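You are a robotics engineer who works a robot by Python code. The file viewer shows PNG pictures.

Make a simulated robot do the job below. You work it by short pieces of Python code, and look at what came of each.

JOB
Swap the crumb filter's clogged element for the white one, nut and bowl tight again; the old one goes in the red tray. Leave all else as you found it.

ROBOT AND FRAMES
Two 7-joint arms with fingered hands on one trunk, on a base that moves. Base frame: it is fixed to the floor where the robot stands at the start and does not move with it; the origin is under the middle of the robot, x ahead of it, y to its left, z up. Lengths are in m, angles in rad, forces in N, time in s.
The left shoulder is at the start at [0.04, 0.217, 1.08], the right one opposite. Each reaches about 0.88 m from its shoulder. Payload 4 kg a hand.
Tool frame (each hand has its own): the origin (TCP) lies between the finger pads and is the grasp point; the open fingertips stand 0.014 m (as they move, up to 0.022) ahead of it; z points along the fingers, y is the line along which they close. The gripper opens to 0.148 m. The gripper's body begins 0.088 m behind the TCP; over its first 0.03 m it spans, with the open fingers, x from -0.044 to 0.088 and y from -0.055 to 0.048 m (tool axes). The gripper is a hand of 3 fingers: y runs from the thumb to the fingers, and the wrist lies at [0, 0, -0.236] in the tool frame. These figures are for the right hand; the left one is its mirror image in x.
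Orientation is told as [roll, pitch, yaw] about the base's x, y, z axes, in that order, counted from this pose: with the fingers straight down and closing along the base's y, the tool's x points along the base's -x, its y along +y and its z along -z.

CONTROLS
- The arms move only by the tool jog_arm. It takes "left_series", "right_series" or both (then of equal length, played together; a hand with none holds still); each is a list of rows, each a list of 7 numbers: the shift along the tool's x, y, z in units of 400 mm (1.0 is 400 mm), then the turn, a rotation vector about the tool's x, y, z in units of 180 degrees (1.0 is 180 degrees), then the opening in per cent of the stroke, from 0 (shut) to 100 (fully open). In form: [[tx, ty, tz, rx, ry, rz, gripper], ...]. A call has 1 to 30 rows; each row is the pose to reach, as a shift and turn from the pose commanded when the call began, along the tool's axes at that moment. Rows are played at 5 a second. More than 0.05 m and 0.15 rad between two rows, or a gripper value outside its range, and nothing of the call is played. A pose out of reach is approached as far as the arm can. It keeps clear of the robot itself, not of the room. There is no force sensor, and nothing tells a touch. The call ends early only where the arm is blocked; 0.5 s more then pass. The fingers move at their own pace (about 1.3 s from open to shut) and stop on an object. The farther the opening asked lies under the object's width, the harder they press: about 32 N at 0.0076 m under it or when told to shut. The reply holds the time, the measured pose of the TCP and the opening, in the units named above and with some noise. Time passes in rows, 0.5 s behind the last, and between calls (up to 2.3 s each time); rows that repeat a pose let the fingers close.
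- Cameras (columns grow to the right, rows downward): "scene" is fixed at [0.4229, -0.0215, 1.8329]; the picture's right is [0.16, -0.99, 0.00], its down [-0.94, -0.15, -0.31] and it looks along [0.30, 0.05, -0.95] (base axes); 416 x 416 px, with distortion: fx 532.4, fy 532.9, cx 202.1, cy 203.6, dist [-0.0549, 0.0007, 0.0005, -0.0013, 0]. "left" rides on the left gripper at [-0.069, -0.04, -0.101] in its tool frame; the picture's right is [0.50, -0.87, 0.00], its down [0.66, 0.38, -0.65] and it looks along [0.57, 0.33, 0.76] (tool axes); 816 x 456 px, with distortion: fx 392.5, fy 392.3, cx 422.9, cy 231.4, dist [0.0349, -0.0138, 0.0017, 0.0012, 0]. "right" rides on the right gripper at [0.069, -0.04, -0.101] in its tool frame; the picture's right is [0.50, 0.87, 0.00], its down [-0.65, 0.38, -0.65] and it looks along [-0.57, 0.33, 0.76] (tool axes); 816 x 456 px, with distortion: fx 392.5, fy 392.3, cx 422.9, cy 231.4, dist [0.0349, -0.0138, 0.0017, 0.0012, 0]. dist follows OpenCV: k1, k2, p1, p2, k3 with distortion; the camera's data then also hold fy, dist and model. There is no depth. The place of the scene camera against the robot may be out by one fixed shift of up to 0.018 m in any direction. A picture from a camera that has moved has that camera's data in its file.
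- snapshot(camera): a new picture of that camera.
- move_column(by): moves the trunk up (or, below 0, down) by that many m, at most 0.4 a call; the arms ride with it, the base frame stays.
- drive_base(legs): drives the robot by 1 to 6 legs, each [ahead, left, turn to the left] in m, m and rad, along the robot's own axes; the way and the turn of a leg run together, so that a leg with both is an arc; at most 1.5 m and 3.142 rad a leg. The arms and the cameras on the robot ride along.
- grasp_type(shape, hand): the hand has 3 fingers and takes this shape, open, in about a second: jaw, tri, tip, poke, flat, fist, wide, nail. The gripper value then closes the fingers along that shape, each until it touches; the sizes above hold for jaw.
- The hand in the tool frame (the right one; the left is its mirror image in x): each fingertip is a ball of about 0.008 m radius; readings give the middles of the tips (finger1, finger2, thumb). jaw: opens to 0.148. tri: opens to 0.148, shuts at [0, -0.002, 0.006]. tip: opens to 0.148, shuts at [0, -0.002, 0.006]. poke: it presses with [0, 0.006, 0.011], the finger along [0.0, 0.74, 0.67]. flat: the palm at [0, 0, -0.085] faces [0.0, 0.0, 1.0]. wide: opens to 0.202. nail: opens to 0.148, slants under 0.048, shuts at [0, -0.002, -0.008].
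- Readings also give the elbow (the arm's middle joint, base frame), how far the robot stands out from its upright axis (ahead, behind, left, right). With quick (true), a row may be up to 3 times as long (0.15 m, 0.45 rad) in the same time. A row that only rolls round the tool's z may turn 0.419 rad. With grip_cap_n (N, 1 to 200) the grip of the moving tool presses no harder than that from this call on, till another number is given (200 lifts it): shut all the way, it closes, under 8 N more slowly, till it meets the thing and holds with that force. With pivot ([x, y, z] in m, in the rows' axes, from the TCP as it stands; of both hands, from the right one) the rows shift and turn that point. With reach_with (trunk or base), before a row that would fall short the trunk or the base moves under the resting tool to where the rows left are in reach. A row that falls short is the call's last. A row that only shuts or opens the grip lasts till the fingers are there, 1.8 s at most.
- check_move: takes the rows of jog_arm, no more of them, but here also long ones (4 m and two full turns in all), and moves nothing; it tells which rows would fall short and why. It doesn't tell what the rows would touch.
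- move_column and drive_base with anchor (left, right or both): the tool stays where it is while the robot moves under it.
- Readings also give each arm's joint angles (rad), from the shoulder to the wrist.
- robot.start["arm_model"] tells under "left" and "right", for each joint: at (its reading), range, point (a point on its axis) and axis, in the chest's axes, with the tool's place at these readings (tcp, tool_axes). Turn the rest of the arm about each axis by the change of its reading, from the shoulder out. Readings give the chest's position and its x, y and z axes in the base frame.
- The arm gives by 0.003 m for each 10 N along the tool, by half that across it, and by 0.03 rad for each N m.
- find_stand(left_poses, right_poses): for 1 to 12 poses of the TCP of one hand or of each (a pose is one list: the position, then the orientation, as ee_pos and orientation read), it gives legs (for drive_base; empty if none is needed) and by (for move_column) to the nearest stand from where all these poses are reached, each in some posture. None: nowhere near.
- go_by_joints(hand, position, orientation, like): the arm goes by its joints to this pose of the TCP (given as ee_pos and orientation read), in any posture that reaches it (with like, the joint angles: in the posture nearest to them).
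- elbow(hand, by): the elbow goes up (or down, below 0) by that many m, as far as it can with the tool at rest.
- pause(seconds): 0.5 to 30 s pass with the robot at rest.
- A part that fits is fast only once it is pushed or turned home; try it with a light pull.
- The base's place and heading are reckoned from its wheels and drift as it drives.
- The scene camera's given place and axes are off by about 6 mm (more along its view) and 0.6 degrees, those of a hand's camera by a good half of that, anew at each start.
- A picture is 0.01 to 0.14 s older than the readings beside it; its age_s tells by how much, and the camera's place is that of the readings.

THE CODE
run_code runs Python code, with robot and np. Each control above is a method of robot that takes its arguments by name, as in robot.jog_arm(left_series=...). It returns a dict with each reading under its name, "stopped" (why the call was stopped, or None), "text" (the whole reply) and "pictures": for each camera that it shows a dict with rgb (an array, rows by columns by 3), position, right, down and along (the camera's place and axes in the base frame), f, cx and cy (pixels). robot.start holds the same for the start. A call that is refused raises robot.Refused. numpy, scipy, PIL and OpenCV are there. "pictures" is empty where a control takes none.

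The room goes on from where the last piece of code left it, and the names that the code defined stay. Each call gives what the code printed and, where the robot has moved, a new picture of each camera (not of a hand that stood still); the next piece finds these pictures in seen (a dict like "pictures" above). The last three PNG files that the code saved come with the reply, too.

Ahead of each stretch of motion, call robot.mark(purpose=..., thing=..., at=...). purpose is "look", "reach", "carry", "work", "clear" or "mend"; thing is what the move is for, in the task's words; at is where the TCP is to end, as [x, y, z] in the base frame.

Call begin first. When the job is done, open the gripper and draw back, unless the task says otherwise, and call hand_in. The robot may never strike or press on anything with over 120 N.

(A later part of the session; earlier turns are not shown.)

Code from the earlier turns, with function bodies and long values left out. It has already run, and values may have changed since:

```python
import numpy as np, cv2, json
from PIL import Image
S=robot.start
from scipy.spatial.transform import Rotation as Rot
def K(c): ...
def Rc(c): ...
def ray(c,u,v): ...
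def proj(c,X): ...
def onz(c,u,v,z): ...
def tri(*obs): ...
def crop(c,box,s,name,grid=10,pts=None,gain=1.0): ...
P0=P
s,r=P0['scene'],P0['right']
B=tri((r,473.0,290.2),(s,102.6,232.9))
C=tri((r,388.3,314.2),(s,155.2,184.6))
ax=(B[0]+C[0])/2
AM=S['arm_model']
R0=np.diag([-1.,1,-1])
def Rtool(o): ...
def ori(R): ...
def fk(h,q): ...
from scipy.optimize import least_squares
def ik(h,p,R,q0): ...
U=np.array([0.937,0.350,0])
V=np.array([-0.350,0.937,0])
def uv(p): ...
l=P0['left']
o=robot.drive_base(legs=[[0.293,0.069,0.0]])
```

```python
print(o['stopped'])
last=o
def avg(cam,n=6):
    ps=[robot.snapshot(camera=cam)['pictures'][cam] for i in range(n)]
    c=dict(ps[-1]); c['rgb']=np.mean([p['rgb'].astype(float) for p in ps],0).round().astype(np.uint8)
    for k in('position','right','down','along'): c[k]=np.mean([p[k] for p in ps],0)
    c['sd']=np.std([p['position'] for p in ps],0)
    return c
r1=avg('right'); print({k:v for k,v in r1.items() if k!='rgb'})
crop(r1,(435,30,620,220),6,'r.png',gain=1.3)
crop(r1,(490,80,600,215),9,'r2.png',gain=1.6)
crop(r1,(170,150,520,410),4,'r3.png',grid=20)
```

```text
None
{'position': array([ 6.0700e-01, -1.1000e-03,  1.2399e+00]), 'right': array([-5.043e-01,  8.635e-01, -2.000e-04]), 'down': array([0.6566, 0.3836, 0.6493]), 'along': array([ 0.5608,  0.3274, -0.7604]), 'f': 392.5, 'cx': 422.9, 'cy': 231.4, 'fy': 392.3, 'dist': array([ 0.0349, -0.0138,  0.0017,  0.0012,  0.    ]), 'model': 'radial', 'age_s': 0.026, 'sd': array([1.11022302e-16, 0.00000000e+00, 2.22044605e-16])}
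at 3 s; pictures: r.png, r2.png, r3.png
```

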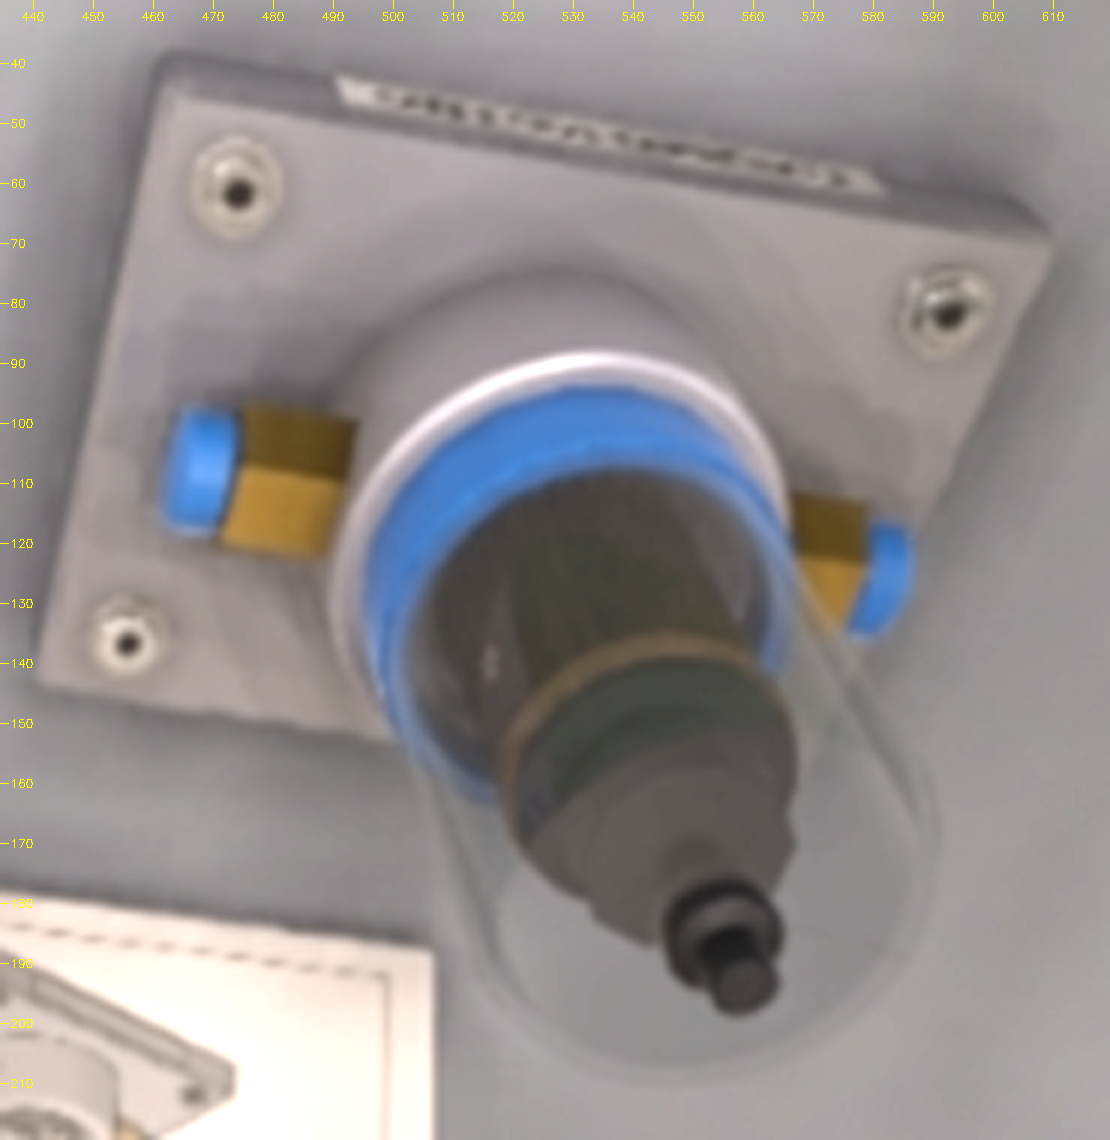

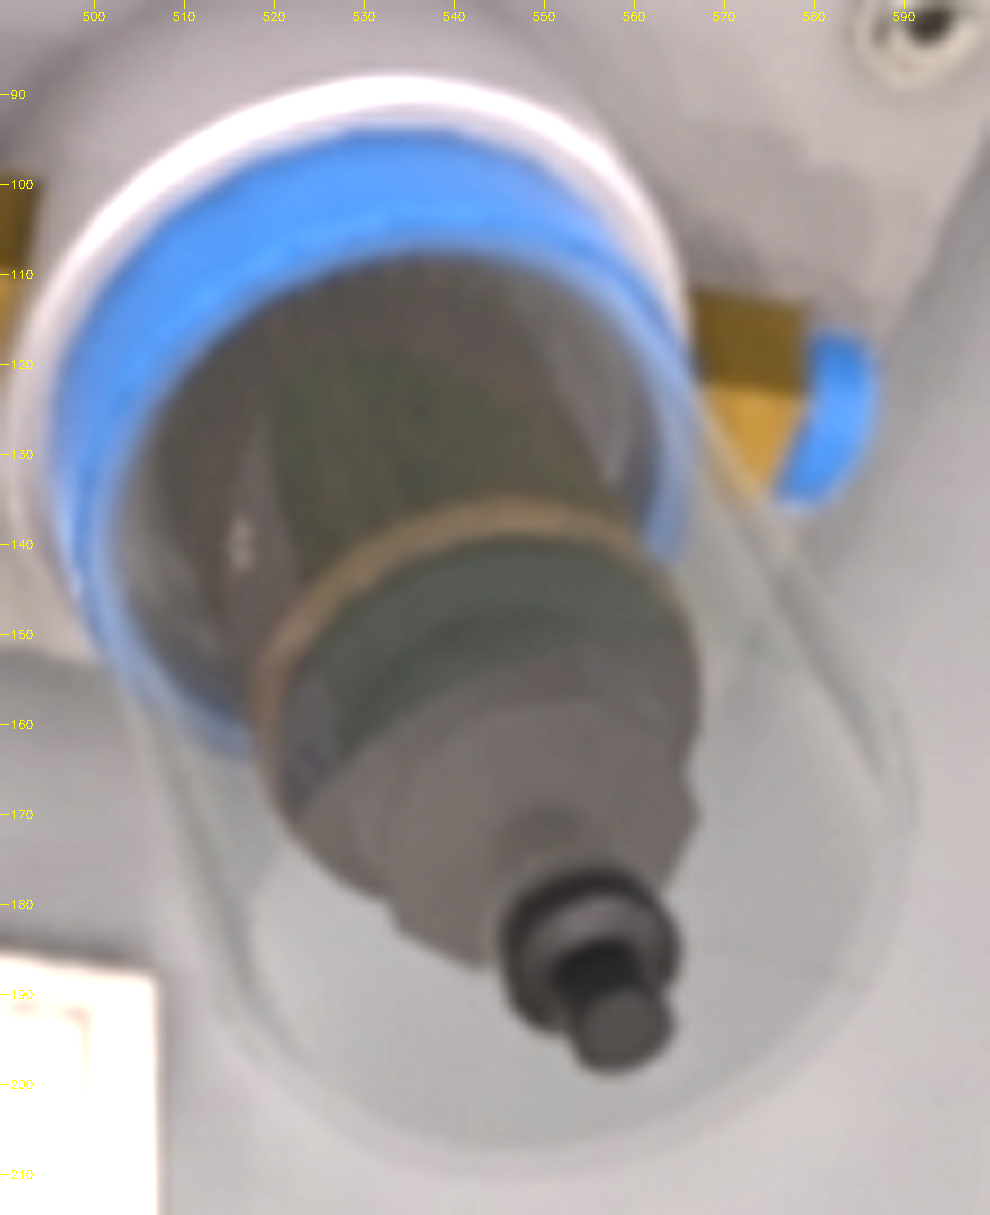

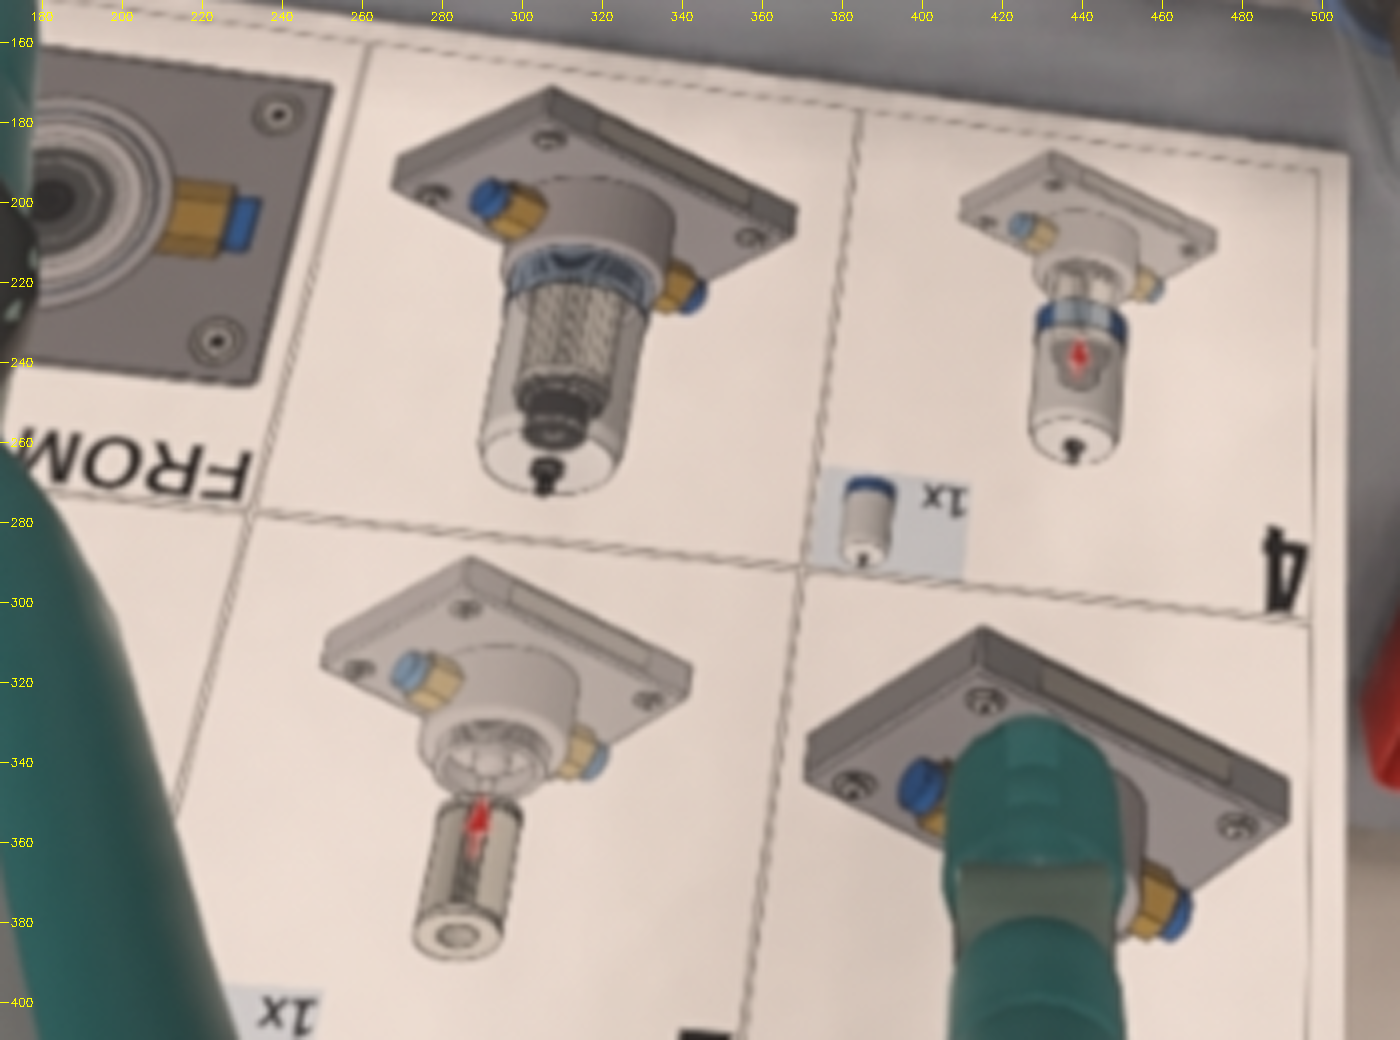

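```python
obsA=[(r,394.0,281.2),(s,162.0,221.3),(r1,474.2,61.5)]
obsB=[(r,473.0,290.2),(s,102.6,232.9),(r1,592.6,81.8)]
obsC=[(r,388.3,314.2),(s,155.2,184.6),(r1,455.7,136.6)]
for ob in(obsA,obsB,obsC): print(tri(*ob),tri(ob[0],ob[2]),tri(ob[1],ob[2]))
zs=0.875
a_,b_,c_=[onz(r1,*ob[2][1:],zs) for ob in(obsA,obsB,obsC)]
print(a_,b_,c_,np.linalg.norm(a_-b_),np.linalg.norm(a_-c_),np.dot(a_-b_,a_-c_)); ax1=(b_+c_)/2; print(ax1)
def circ(ctr,rad,z,n=72): 
    t=np.linspace(0,2*np.pi,n,endpoint=False); return np.c_[ctr[0]+rad*np.cos(t),ctr[1]+rad*np.sin(t),np.full(n,z)]
def fitc(c,pts,ctr,z0,r0):
    def f(x): return [np.linalg.norm(onz(c,*p,x[0])[:2]-ctr[:2])-x[1] for p in pts]
    q=least_squares(f,[z0,r0]); return q.x.round(4),np.abs(q.fun).max().round(4)
for z in np.arange(.96,1.03,.005): print(round(z,3),proj(r1,[ax1[0],ax1[1],z]).round(1))
print('head top outer',fitc(r1,[(489.5,130),(497,105),(515,92),(535,87.5),(553,93),(565,110),(494,146)],ax1,.905,.033))
print('blue bottom',fitc(r1,[(495,127),(502,108),(517,97),(534,93.7),(550,98)],ax1,.905,.03))
print('blue top inner',fitc(r1,[(502.5,140),(508,123),(522,111),(538,107.5),(555,112),(562.5,127),(516,159)],ax1,.92,.027))
print('bowl top',fitc(r1,[(514,192),(525,205),(545,210.5),(570,204),(586,187),(591.5,168)],ax1,.99,.03))
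print('elem top',fitc(r1,[(517.5,157),(523,146),(535,137.5),(547,135),(559,138)],ax1,.96,.02))
print('nut flange',fitc(r1,[(521,160),(526,149),(536,141.5),(548,139),(560,142),(567,155),(524,174),(531,179)],ax1,.96,.02))
print('nut top',fitc(r1,[(533,171),(538,163),(550,158),(560,160),(567,170),(533,181),(542,187)],ax1,.975,.014))
```

```text
(array([0.68234388, 0.09471836, 0.87715462]), [0.0014, 0.0017, 0.0013]) (array([0.68075136, 0.09321973, 0.87912444]), [0.0007, 0.0007]) (array([0.68301261, 0.09612426, 0.87331827]), [0.0013, 0.0013])
(array([0.64322382, 0.1990818 , 0.87699567]), [0.0015, 0.0021, 0.0016]) (array([0.64162965, 0.19604622, 0.87995459]), [0.0002, 0.0002]) (array([0.64371909, 0.20197932, 0.87094949]), [0.0014, 0.0014])
(array([0.7518489 , 0.12092073, 0.87631737]), [0.0015, 0.0019, 0.0019]) (array([0.7485424 , 0.1186079 , 0.87983332]), [0.0007, 0.0007]) (array([0.75624039, 0.12466607, 0.86336385]), [0.0013, 0.0013])
[0.681458   0.09502929 0.875     ] [0.64206835 0.19901386 0.875     ] [0.75034136 0.1209594  0.875     ] 0.1111950392055823 0.073602228248204 -1.696011964949894e-05
[0.69620486 0.15998663 0.875     ]
0.96 [[540.6 154.9]]
0.965 [[542. 158.]]
0.97 [[543.5 161.3]]
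0.975 [[545.  164.6]]
0.98 [[546.5 168. ]]
0.985 [[548.1 171.5]]
0.99 [[549.7 175.1]]
0.995 [[551.4 178.8]]
1.0 [[553.1 182.6]]
1.005 [[554.9 186.4]]
1.01 [[556.7 190.4]]
1.015 [[558.6 194.5]]
1.02 [[560.5 198.8]]
1.025 [[562.5 203.1]]
1.03 [[564.5 207.6]]
head top outer (array([0.9059, 0.034 ]), np.float64(0.0008))
blue bottom (array([0.9058, 0.0288]), np.float64(0.0005))
blue top inner (array([0.927 , 0.0253]), np.float64(0.0007))
bowl top (array([0.9969, 0.0277]), np.float64(0.0009))
elem top (array([0.9642, 0.0193]), np.float64(0.0001))
nut flange (array([0.9686, 0.0181]), np.float64(0.0008))
nut top (array([0.9873, 0.0127]), np.float64(0.0005))
at 3 s; pictures: none, as the robot has not moved
```

```python
from scipy.interpolate import CubicSpline
def Ry(yaw,tilt=None):
    R=Rot.from_euler('z',yaw).as_matrix()@R0
    return R if tilt is None else Rot.from_rotvec(tilt).as_matrix()@R
# commanded state: x,y,z,yaw(unwrapped),tiltx,tilty,grip
def state_from(o,h,yaw_near,g):
    R=Rtool(o[h+'_orientation']); z=R[:,2]
    t=np.cross([0,0,-1.],z); n=np.linalg.norm(t); t=t/n*np.arcsin(n) if n>1e-9 else t
    M=Rot.from_rotvec(-t).as_matrix()@R@R0.T; y=np.arctan2(M[1,0],M[0,0]); y+=2*np.pi*np.round((yaw_near-y)/2/np.pi)
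    return np.r_[o[h+'_ee_pos'],y,t[0],t[1],g]
cmd={h:state_from(last,h,0,100) for h in('left','right')}
def SR(st): return Ry(st[3],[st[4],st[5],0])
def rows_of(h,sts):
    c=cmd[h]; Rc0=SR(c); out=[]; prev=np.zeros(3)
    for st in sts:
        d=Rc0.T@(st[:3]-c[:3])/0.4
        rv=Rot.from_matrix(Rc0.T@SR(st)).as_rotvec(); n=np.linalg.norm(rv)
        if n>1e-9: rv=min([rv+rv/n*2*np.pi*k for k in(-1,0,1)],key=lambda v:np.linalg.norm(v-prev))
        prev=rv
        out.append([float(x) for x in np.r_[d,rv/np.pi,np.clip(st[6],0,100)]])
    return out
def W(h,p=None,yaw=None,g=None,tilt=None,base=None):
    st=(cmd[h] if base is None else base).copy()
    if p is not None: st[:3]=p
    if yaw is not None: st[3]=yaw
    if tilt is not None: st[4:6]=tilt
    if g is not None: st[6]=g
    return st
def smooth(h,wps,n=None,step=0.04,rstep=0.135,start=None):
    from scipy.interpolate import PchipInterpolator
    pts=np.array([cmd[h] if start is None else start]+list(wps))
    def cost(d): return np.maximum(np.maximum(np.linalg.norm(d[:,:3],axis=1)/step,np.linalg.norm(d[:,3:6],axis=1)/rstep),1e-3)
    t=np.r_[0,np.cumsum(cost(np.diff(pts,axis=0)))]
    f=PchipInterpolator(t,pts); tt=np.linspace(0,t[-1],400); F=f(tt)
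    L=np.r_[0,np.cumsum(np.maximum(np.maximum(np.linalg.norm(np.diff(F[:,:3],axis=0),axis=1)/step,np.linalg.norm(np.diff(F[:,3:6],axis=0),axis=1)/rstep),1e-7))]
    nmin=max(2,int(np.ceil(L[-1]+1.0)))
    n=nmin if n is None else max(n,nmin)
    w=np.ones(n); w[0]=.5; w[-1]=.5
    u=np.cumsum(w)/w.sum()*L[-1]
    out=f(np.interp(u,L,tt)); out[-1]=pts[-1]
    return list(out)
LOG=[]
def show(o,hs=('left','right')):
    for h in hs:
        m=state_from(o,h,cmd[h][3],0)
        print(h,'t',o['time'],'pos',m[:3].round(4),'yaw %.3f'%m[3],'err mm',((m-cmd[h])[:3]*1000).round(1),'rot err',(m-cmd[h])[3:6].round(3),'w',o[h+'_gripper_width'],'j7',o[h+'_joint angles'][6],'stopped',o['stopped'])
def play(left=None,right=None,**kw):
    global last
    n=max(len(left or []),len(right or []))
    seq={h:(list(x)+[x[-1]]*(n-len(x))) for h,x in(('left',left),('right',right)) if x}
    for i in range(0,n,30):
        a={h+'_series':rows_of(h,x[i:i+30]) for h,x in seq.items()}
        o=robot.jog_arm(**a,**kw); last=o
        for h,x in seq.items(): cmd[h]=x[i:i+30][-1].copy()
        LOG.append((o['time'],{h:cmd[h].copy() for h in seq},{k:v for k,v in o.items() if k not in('pictures','text')}))
        if o['stopped']: print(o['text']); break
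    show(o,list(seq)); return o
def chk(left=None,right=None):
    a={h+'_series':rows_of(h,x[:30]) for h,x in(('left',left),('right',right)) if x}
    print(robot.check_move(**a)['text'])
AX=np.array([0.6962,0.1600])
Rr=smooth('right',[W('right',[AX[0]-.003,AX[1]-.03,1.105],-.2,75,[0,0]),W('right',[*AX,1.06],-.25,65,[0,0])],n=8)
Ll=smooth('left',[W('left',[.63,.43,1.11],-.8,50,[0,0])],n=8)
print(len(Rr),len(Ll)); chk(Ll,Rr)
robot.mark(purpose="reach",thing="filter bowl",at=[*AX,0.977])
o=play(Ll,Rr); print(o['text'])
```

```text
8 8
every row is in reach
left fingertips at the last pose, as now bent (base frame): [[0.707, 0.407, 1.106], [0.608, 0.509, 1.106], [0.569, 0.372, 1.105]]
right fingertips at the last pose, as now bent (base frame): [[0.635, 0.216, 1.056], [0.772, 0.181, 1.056], [0.673, 0.079, 1.056]]
left t 5.8 pos [0.6286 0.4297 1.1112] yaw -0.804 err mm [-1.4 -0.3  1.2] rot err [-0.004  0.004 -0.001] w 0.0738 j7 -2.538 stopped None
right t 5.8 pos [0.6937 0.1591 1.0616] yaw -0.251 err mm [-2.5 -0.9  1.6] rot err [-0.001 -0.003 -0.003] w 0.0948 j7 2.621 stopped None
time: 5.8
left_ee_pos: [0.6286, 0.4297, 1.1112]
left_orientation: [0.003, 0.002, -0.804]
left_gripper_width: 0.0738
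left_shape: jaw
left_fingertips: [[-0.0391, 0.0225, 0.0064], [0.0393, 0.0224, 0.0055], [0.0001, -0.0451, 0.0054]]
left_joint angles: [2.55, 1.114, -1.888, 1.93, -1.993, 2.55, -2.538]
left_elbow: [0.4423, 0.603, 1.229]
right_ee_pos: [0.6937, 0.1591, 1.0616]
right_orientation: [-0.002, -0.004, -0.251]
right_gripper_width: 0.0948
right_shape: jaw
right_fingertips: [[0.0483, 0.0281, 0.0059], [-0.0481, 0.0278, 0.006], [-0.0008, -0.0558, 0.0065]]
right_joint angles: [1.991, -0.007, -1.389, 1.492, -1.944, 2.208, 2.621]
right_elbow: [0.6619, -0.1117, 1.2329]
left joints allow a turn about the tool's z of: [0.524, -5.585]
right joints allow a turn about the tool's z of: [0.698, -5.585]
trunk travel left (down, up): [-0.25, 0.256]
robot x, y, heading: [0.2922, 0.0689, 0.006]
stands out: [0.482, 0.276, 0.607, 0.276]
chest position: [0.2952, 0.0714, 1.0786]
chest axes: [[1.0, 0.0052, -0.0038], [-0.0052, 1.0, -0.0019], [0.0038, 0.002, 1.0]]
at 6 s; pictures: scene, right, left
```

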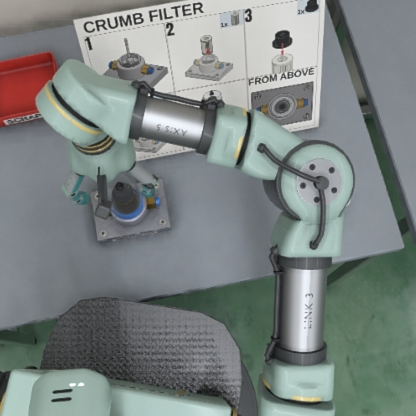

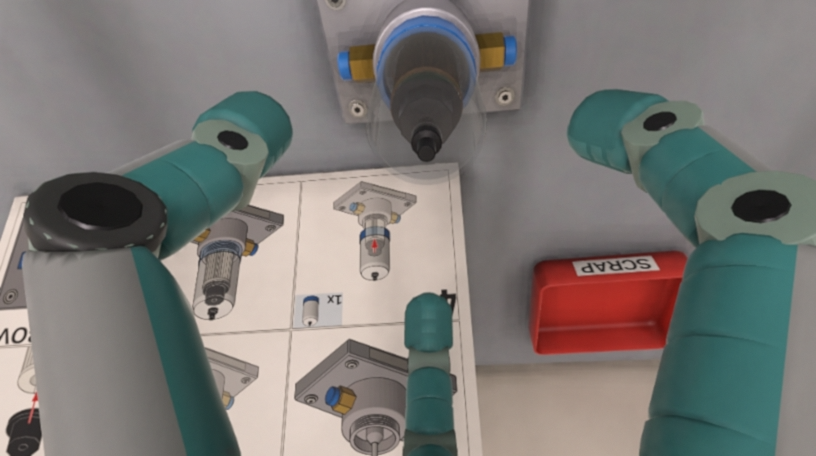

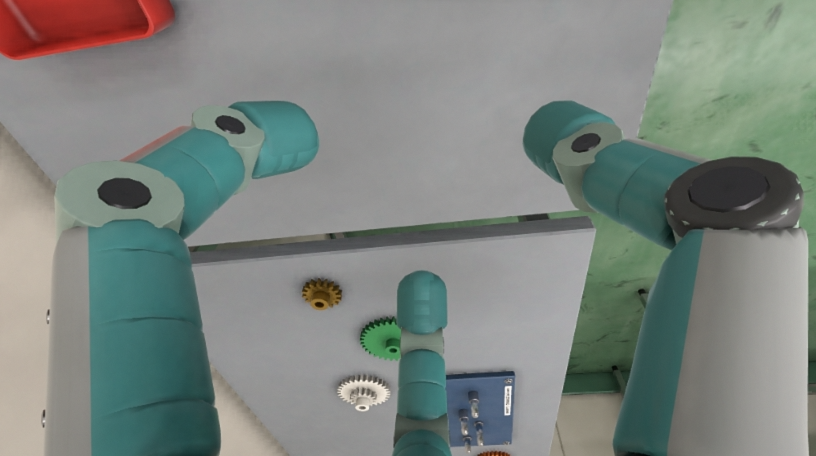

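```python
r2=avg('right'); print(r2['position'],seen['right']['position'],o['pictures']['right']['position'])
crop(r2,(315,0,535,190),6,'r.png',gain=1.3,pts=np.r_[proj(r2,circ(ax1,.034,.906)),proj(r2,circ(ax1,.0277,.997)),proj(r2,circ(ax1,.0127,.987))])
```

```text
Traceback (most recent call last):
  File "code10", line 2, in <module>
    r2=avg('right'); print(r2['position'],seen['right']['position'],o['pictures']['right']['position'])
                                                                    ~~~~~~~~~~~~~^^^^^^^^^
KeyError: 'right'
at 6 s; pictures: none, as the robot has not moved
```

```python
print(r2['position'],seen['right']['position'])
Rm=Rtool(o['right_orientation']); print(np.array(o['right_ee_pos'])+Rm@[.069,-.04,-.101])
print(Rm.T@(r2['position']-o['right_ee_pos']), Rm.T@Rc(r2))
crop(r2,(315,0,535,190),6,'r.png',gain=1.3,pts=np.r_[proj(r2,circ(ax1,.034,.906)),proj(r2,circ(ax1,.0277,.997)),proj(r2,circ(ax1,.0127,.987))])
```

```text
[0.617  0.1372 1.1632] [0.617  0.1372 1.1632]
[0.61658631 0.13778717 1.16240299]
[ 0.06845026 -0.04046761 -0.10179388] [[ 0.5006907  -0.65596652 -0.56476969]
 [ 0.86557483  0.38084832  0.32518649]
 [ 0.00176613 -0.65174435  0.75851629]]
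at 6 s; pictures: r.png
```

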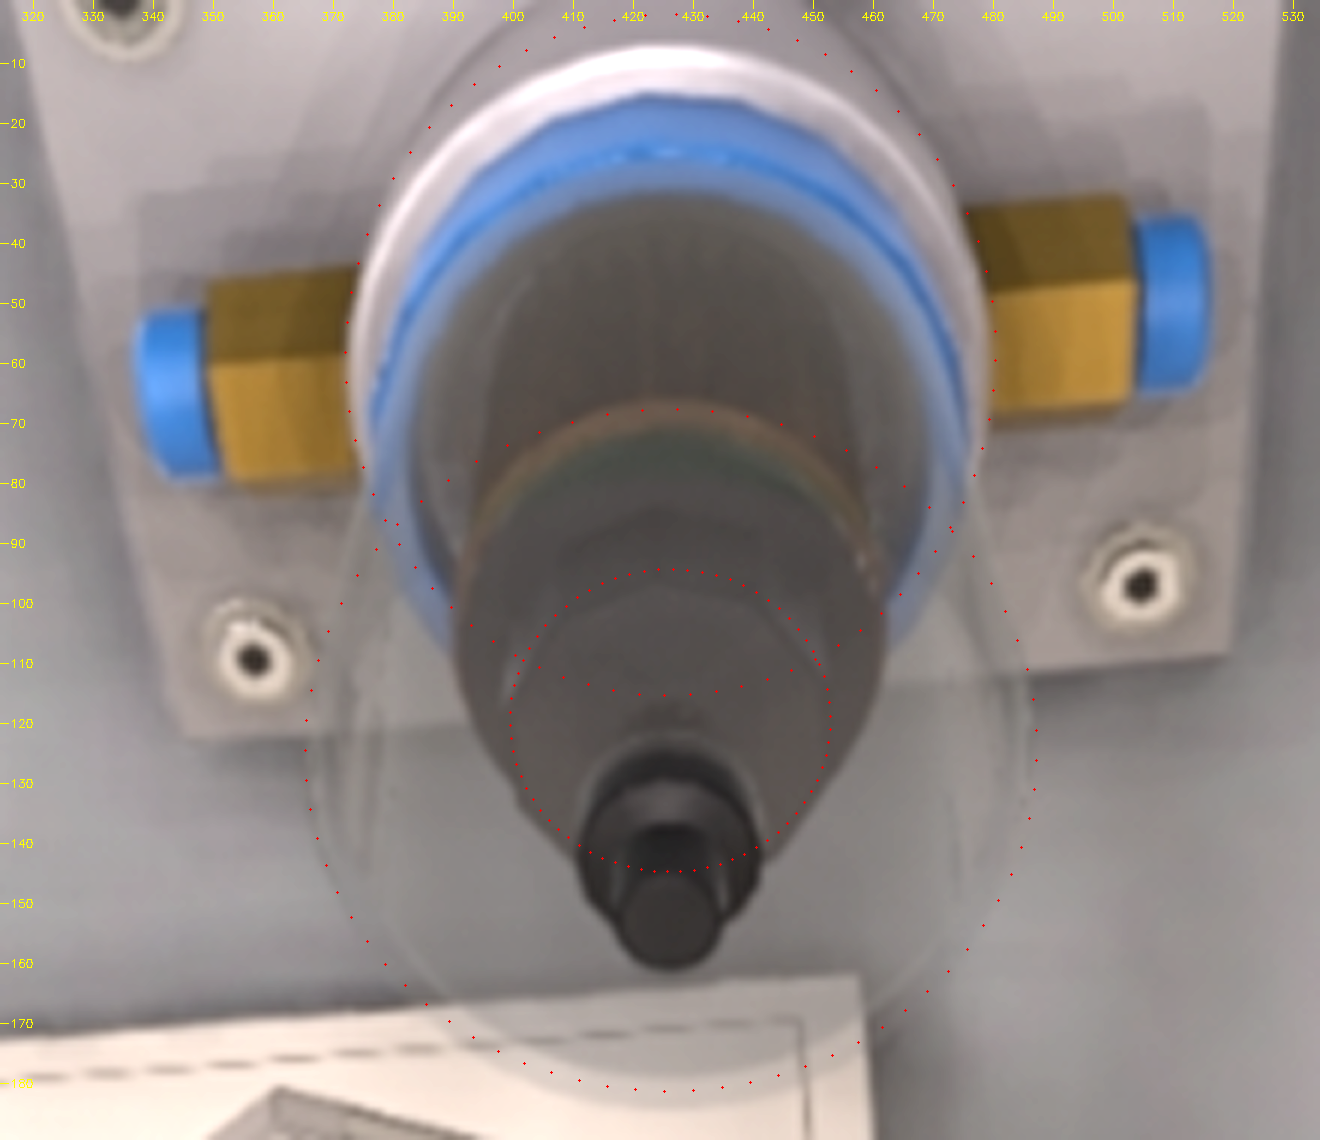

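```python
print('C',tri((r1,455.7,136.6),(r2,357.0,109.5)))
print('knob',tri((r1,558.3,193.3),(r2,426.0,152.5)))
print('A',tri((r1,474.2,61.5),(r2,335.2,-1)))
for z in(.872,.875,.878):
    c2,d2,a2=onz(r2,357,109.5,z),onz(r2,504.7,97.2,z),onz(r2,335.2,-1,z); print(z,c2.round(4),np.linalg.norm(c2-d2),((a2+d2)/2).round(4), onz(r1,455.7,136.6,z).round(4),((onz(r1,455.7,136.6,z)+onz(r1,592.6,81.8,z))/2).round(4))
for z in(1.01,1.013,1.016): print(onz(r2,426,152.5,z).round(4),onz(r1,558.3,193.3,z).round(4))
```

```text
C (array([0.75106498, 0.12105986, 0.87552182]), [0.0009, 0.0009])
knob (array([0.69671689, 0.16008246, 1.01439467]), [0.0009, 0.0009])
A (array([0.68280803, 0.09561558, 0.87321453]), [0.001, 0.001])
0.872 [0.7537 0.121  0.872 ] 0.11286940428380646 [0.699  0.1611 0.872 ] [0.7515 0.122  0.872 ] [0.6969 0.1613 0.872 ]
0.875 [0.7523 0.1212 0.875 ] 0.11170660135505843 [0.6981 0.1608 0.875 ] [0.7503 0.121  0.875 ] [0.6962 0.16   0.875 ]
0.878 [0.7509 0.1213 0.878 ] 0.11054379842631046 [0.6973 0.1606 0.878 ] [0.7492 0.12   0.878 ] [0.6955 0.1587 0.878 ]
[0.7001 0.161  1.01  ] [0.6975 0.1627 1.01  ]
[0.6985 0.1606 1.013 ] [0.6963 0.1605 1.013 ]
[0.6969 0.1601 1.016 ] [0.6951 0.1584 1.016 ]
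at 6 s; pictures: none, as the robot has not moved
```

```python
AX=np.array([0.6970,0.1605])
cmd['right'][:3]+=[-.0022,-.0011,.0019]; cmd['right'][4:6]+=[-.001,-.002]
cmd['left'][:3]+=[-.001,-.0003,.001]; cmd['left'][4:6]+=[-.002,.002]
Rr=smooth('right',[W('right',[*AX,0.972],-.5,52,[0,0])],step=.025)
o=play(right=Rr)
r3=avg('right',3)
o=play(right=[W('right',g=0)])
print(o['right_fingertips'],o['text'].split('\n')[12:16])
```

```text
right t 7.4 pos [0.6966 0.1589 0.9715] yaw -0.497 err mm [-0.4 -1.6 -0.5] rot err [ 0.003 -0.004  0.002] w 0.0764 j7 3.004 stopped None
right t 9.0 pos [0.6952 0.1587 0.9723] yaw -0.496 err mm [-1.8 -1.8  0.3] rot err [ 0.004 -0.005  0.004] w 0.0524 j7 3.002 stopped None
[[0.0284, 0.0161, 0.0051], [-0.0292, 0.0171, 0.0051], [-0.0005, -0.033, 0.005]] ['right_fingertips: [[0.0284, 0.0161, 0.0051], [-0.0292, 0.0171, 0.0051], [-0.0005, -0.033, 0.005]]', 'right_joint angles: [1.791, 0.009, -1.417, 1.632, -2.066, 2.117, 3.002]', 'right_elbow: [0.6904, -0.1169, 1.1651]', "right joints allow a turn about the tool's z of: [0.524, -6.109]"]
at 9 s; pictures: scene, right
```

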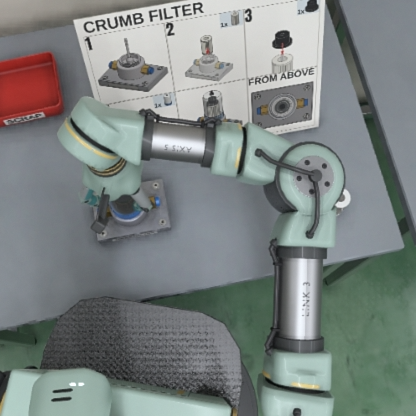

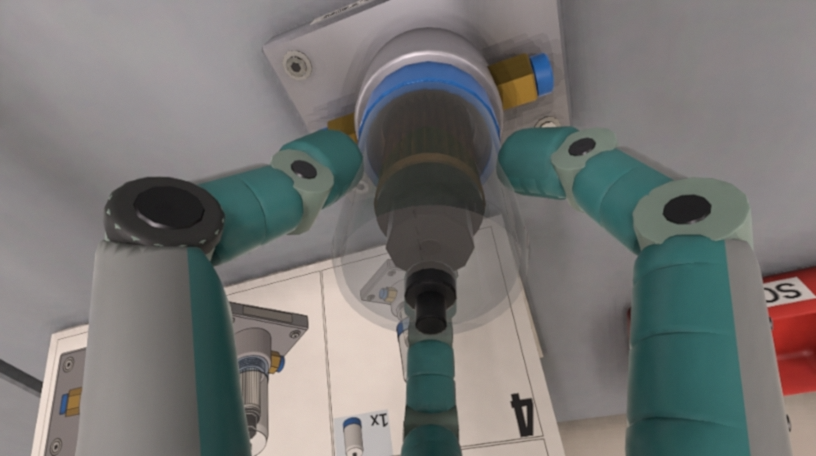

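```python
r4=seen['right']
robot.mark(purpose="work",thing="filter bowl: unscrew",at=[*AX,0.98])
y0=cmd['right'][3]
o=play(right=[W('right',yaw=y0+d) for d in(.1,.25,.45,.7,1.0)])
r5=avg('right',3)
crop(r4,(320,10,540,345),4,'a.png',gain=1.4);crop(r5,(320,10,540,345),4,'b.png',gain=1.4)
Image.fromarray(np.hstack([np.array(Image.open('a.png')),np.array(Image.open('b.png'))])).save('a.png')
import os; os.remove('b.png')
```

```text
right t 10.6 pos [0.6949 0.1586 0.9725] yaw 0.495 err mm [-2.1 -1.9  0.5] rot err [-0.005 -0.001  0.003] w 0.0527 j7 2.056 stopped None
at 11 s; pictures: scene, right, a.png
```

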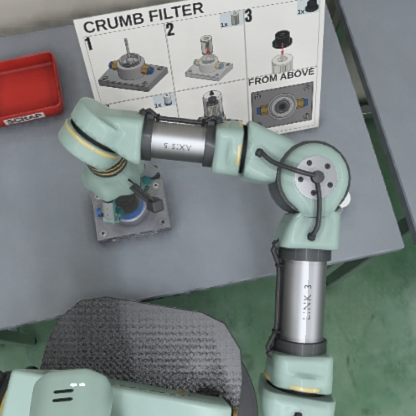

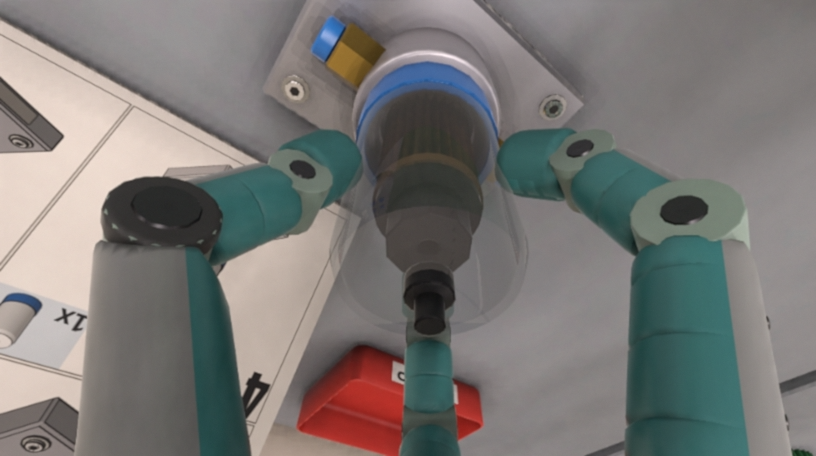

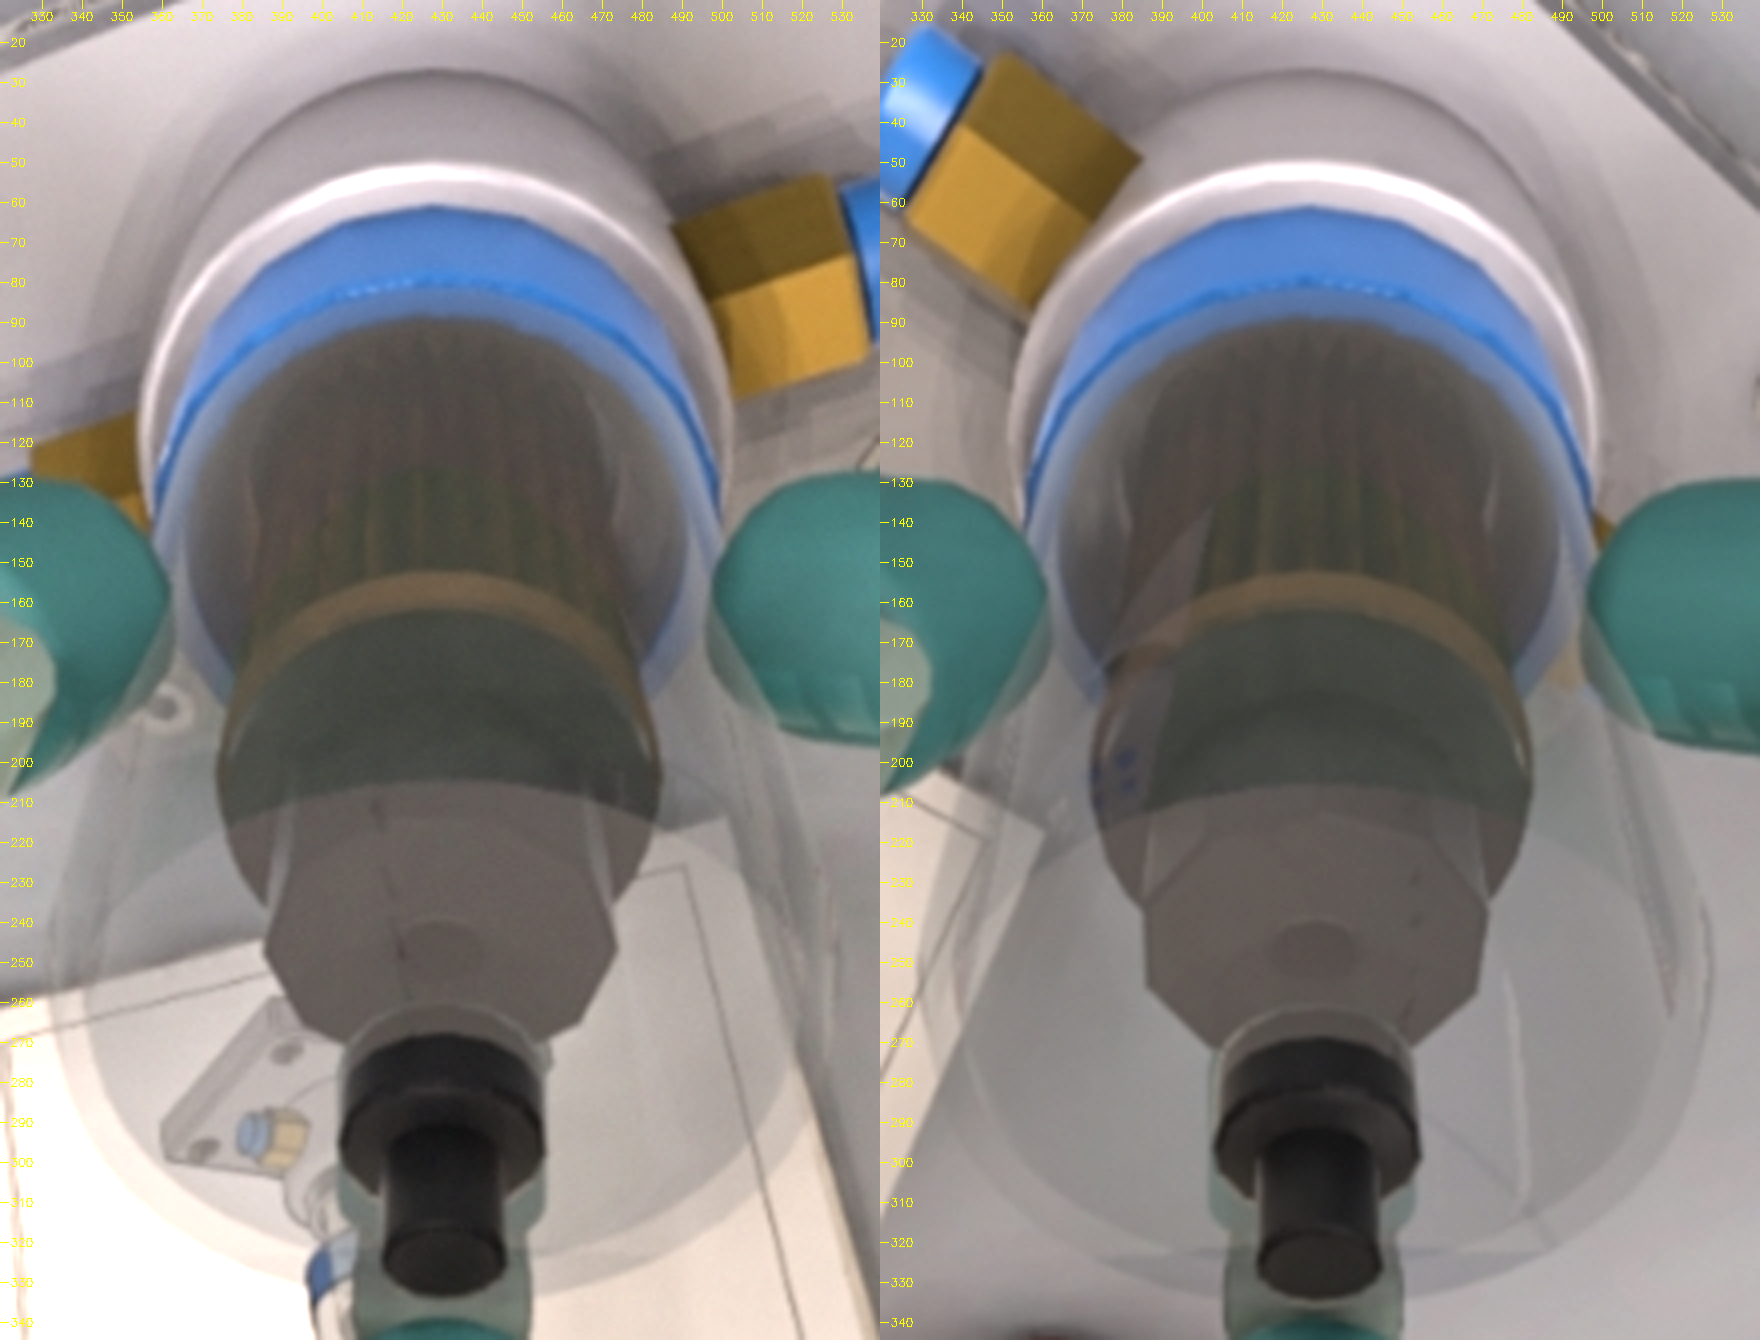

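```python
def screw(h,dyaw,dz=0,step=.4,dxy=(0,0)):
    n=int(np.ceil(abs(dyaw)/step+1)); w=np.ones(n); w[0]=w[-1]=.5; u=np.cumsum(w)/w.sum()
    c=cmd[h]; out=[]
    for k in u:
        st=c.copy(); st[3]+=dyaw*k; st[2]+=dz*k; st[:2]+=np.array(dxy)*k; out.append(st)
    return out
cmd['right'][4:6]=0   # book-keeping: pure roll about the tool's own axis
try:
    o=play(right=screw('right',2.4,0.003))
except robot.Refused as e: print('refused',e)
```

```text
right t 12.5 pos [0.6964 0.1594 0.9726] yaw 2.907 err mm [-0.6 -1.1 -2.4] rot err [ 0.007 -0.001  0.   ] w 0.0533 j7 -0.302 stopped None
at 12 s; pictures: scene, right
```

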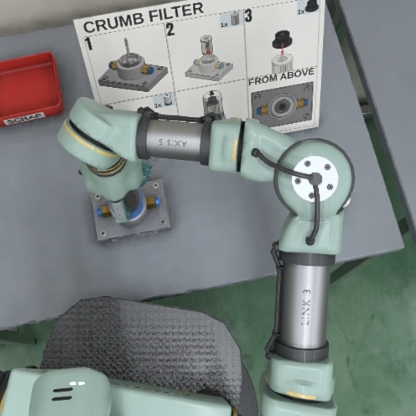

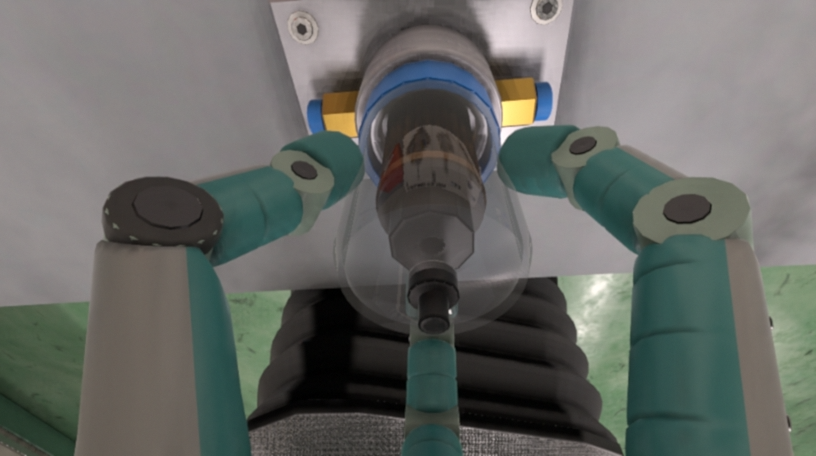

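```python
r6=avg('right',3)
def side(cs,box,s,name,gain=1.4,grid=10):
    ims=[]
    for c in cs:
        crop(c,box,s,'/tmp/_t.png',gain=gain,grid=grid); ims.append(np.array(Image.open('/tmp/_t.png')))
    Image.fromarray(np.hstack(ims)).save(name)
side([r4,r5,r6],(360,15,500,345),4,'a.png')
print(r4['position'],r5['position'],r6['position'])
```

```text
[0.6168 0.1545 1.0731] [0.6553 0.0902 1.074 ] [0.7729 0.1804 1.0736]
at 12 s; pictures: _t.png, a.png
```

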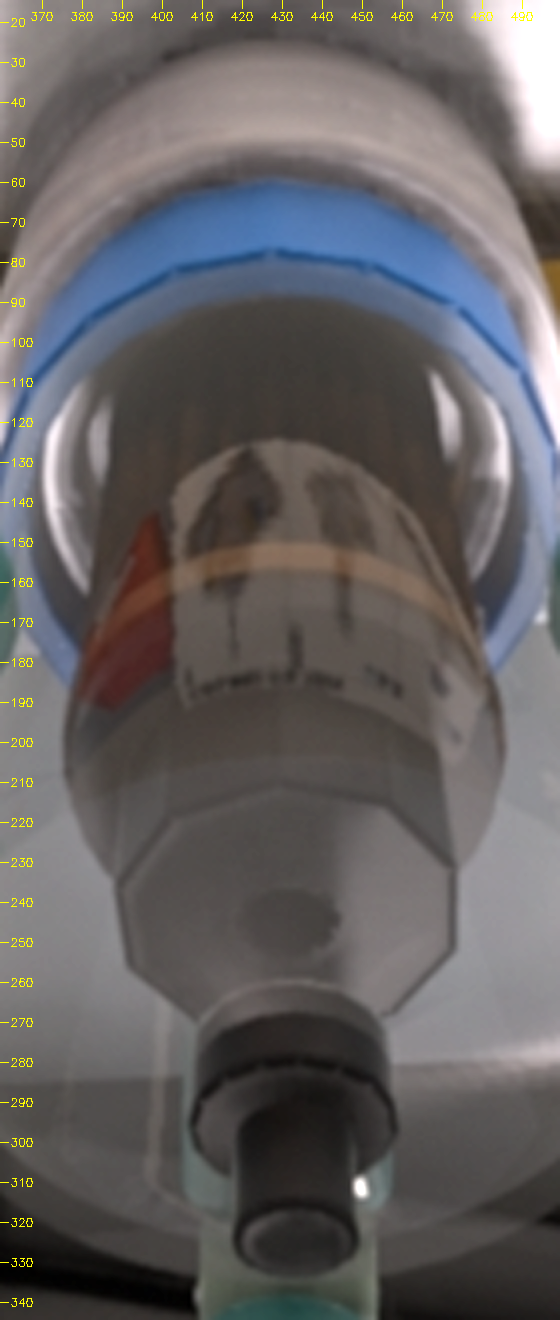

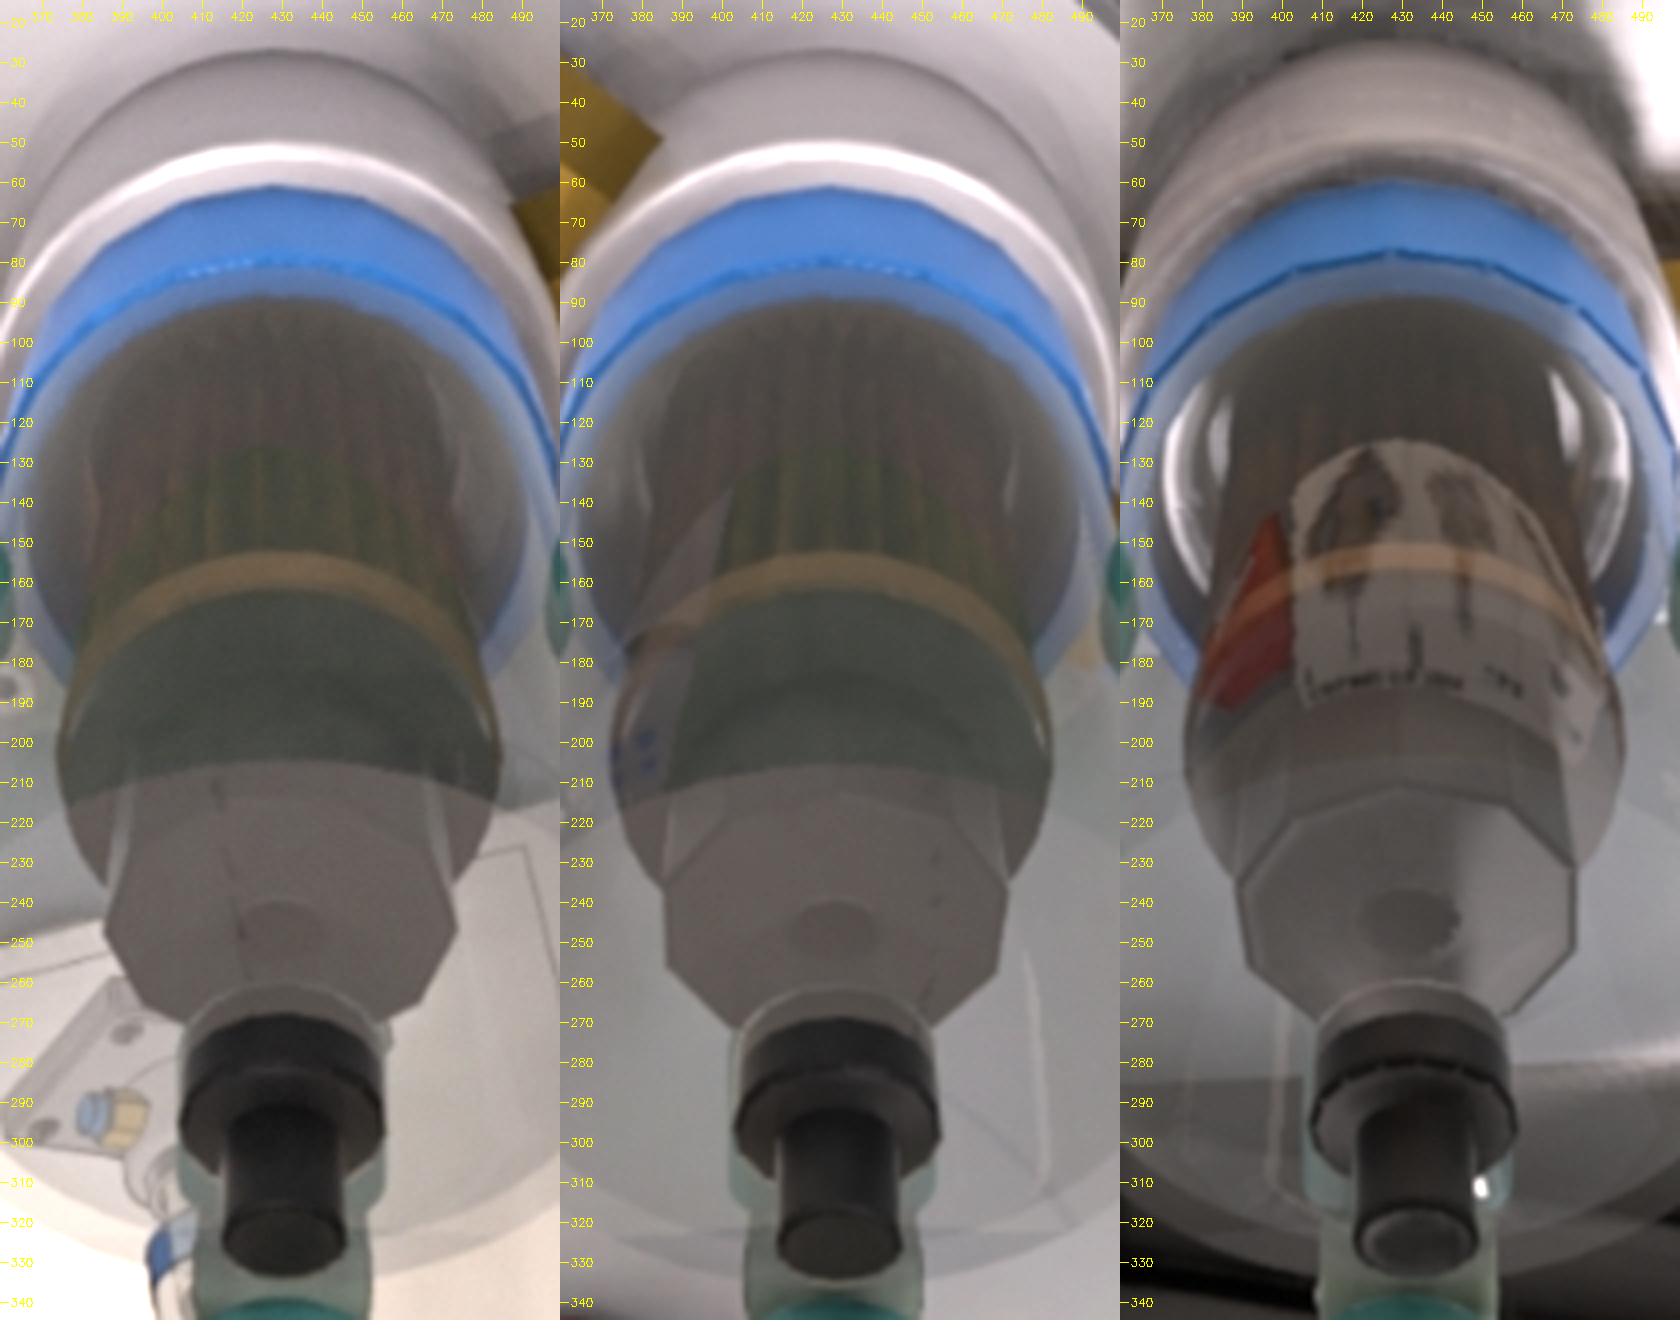

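```python
o=play(right=screw('right',2.6,0.0007))
r7=avg('right',3); print(r7['position'])
os.remove('/tmp/_t.png')
def cropa(c,box,s,gain=1.4,grid=10,pts=None):
    crop(c,box,s,'/tmp/_t.bmp',gain=gain,grid=grid,pts=pts); return np.array(Image.open('/tmp/_t.bmp'))
def side(cs,box,s,name,gain=1.4,grid=10):
    Image.fromarray(np.hstack([cropa(c,box,s,gain,grid) for c in cs])).save(name)
side([r4,r6,r7],(360,15,500,345),4,'a.png')
```

```text
right t 14.5 pos [0.6962 0.1592 0.9736] yaw 5.504 err mm [-0.8 -1.3 -2.1] rot err [ 0.004 -0.002  0.004] w 0.0529 j7 -2.894 stopped None
[0.6196 0.1785 1.0757]
at 15 s; pictures: scene, right, a.png
```

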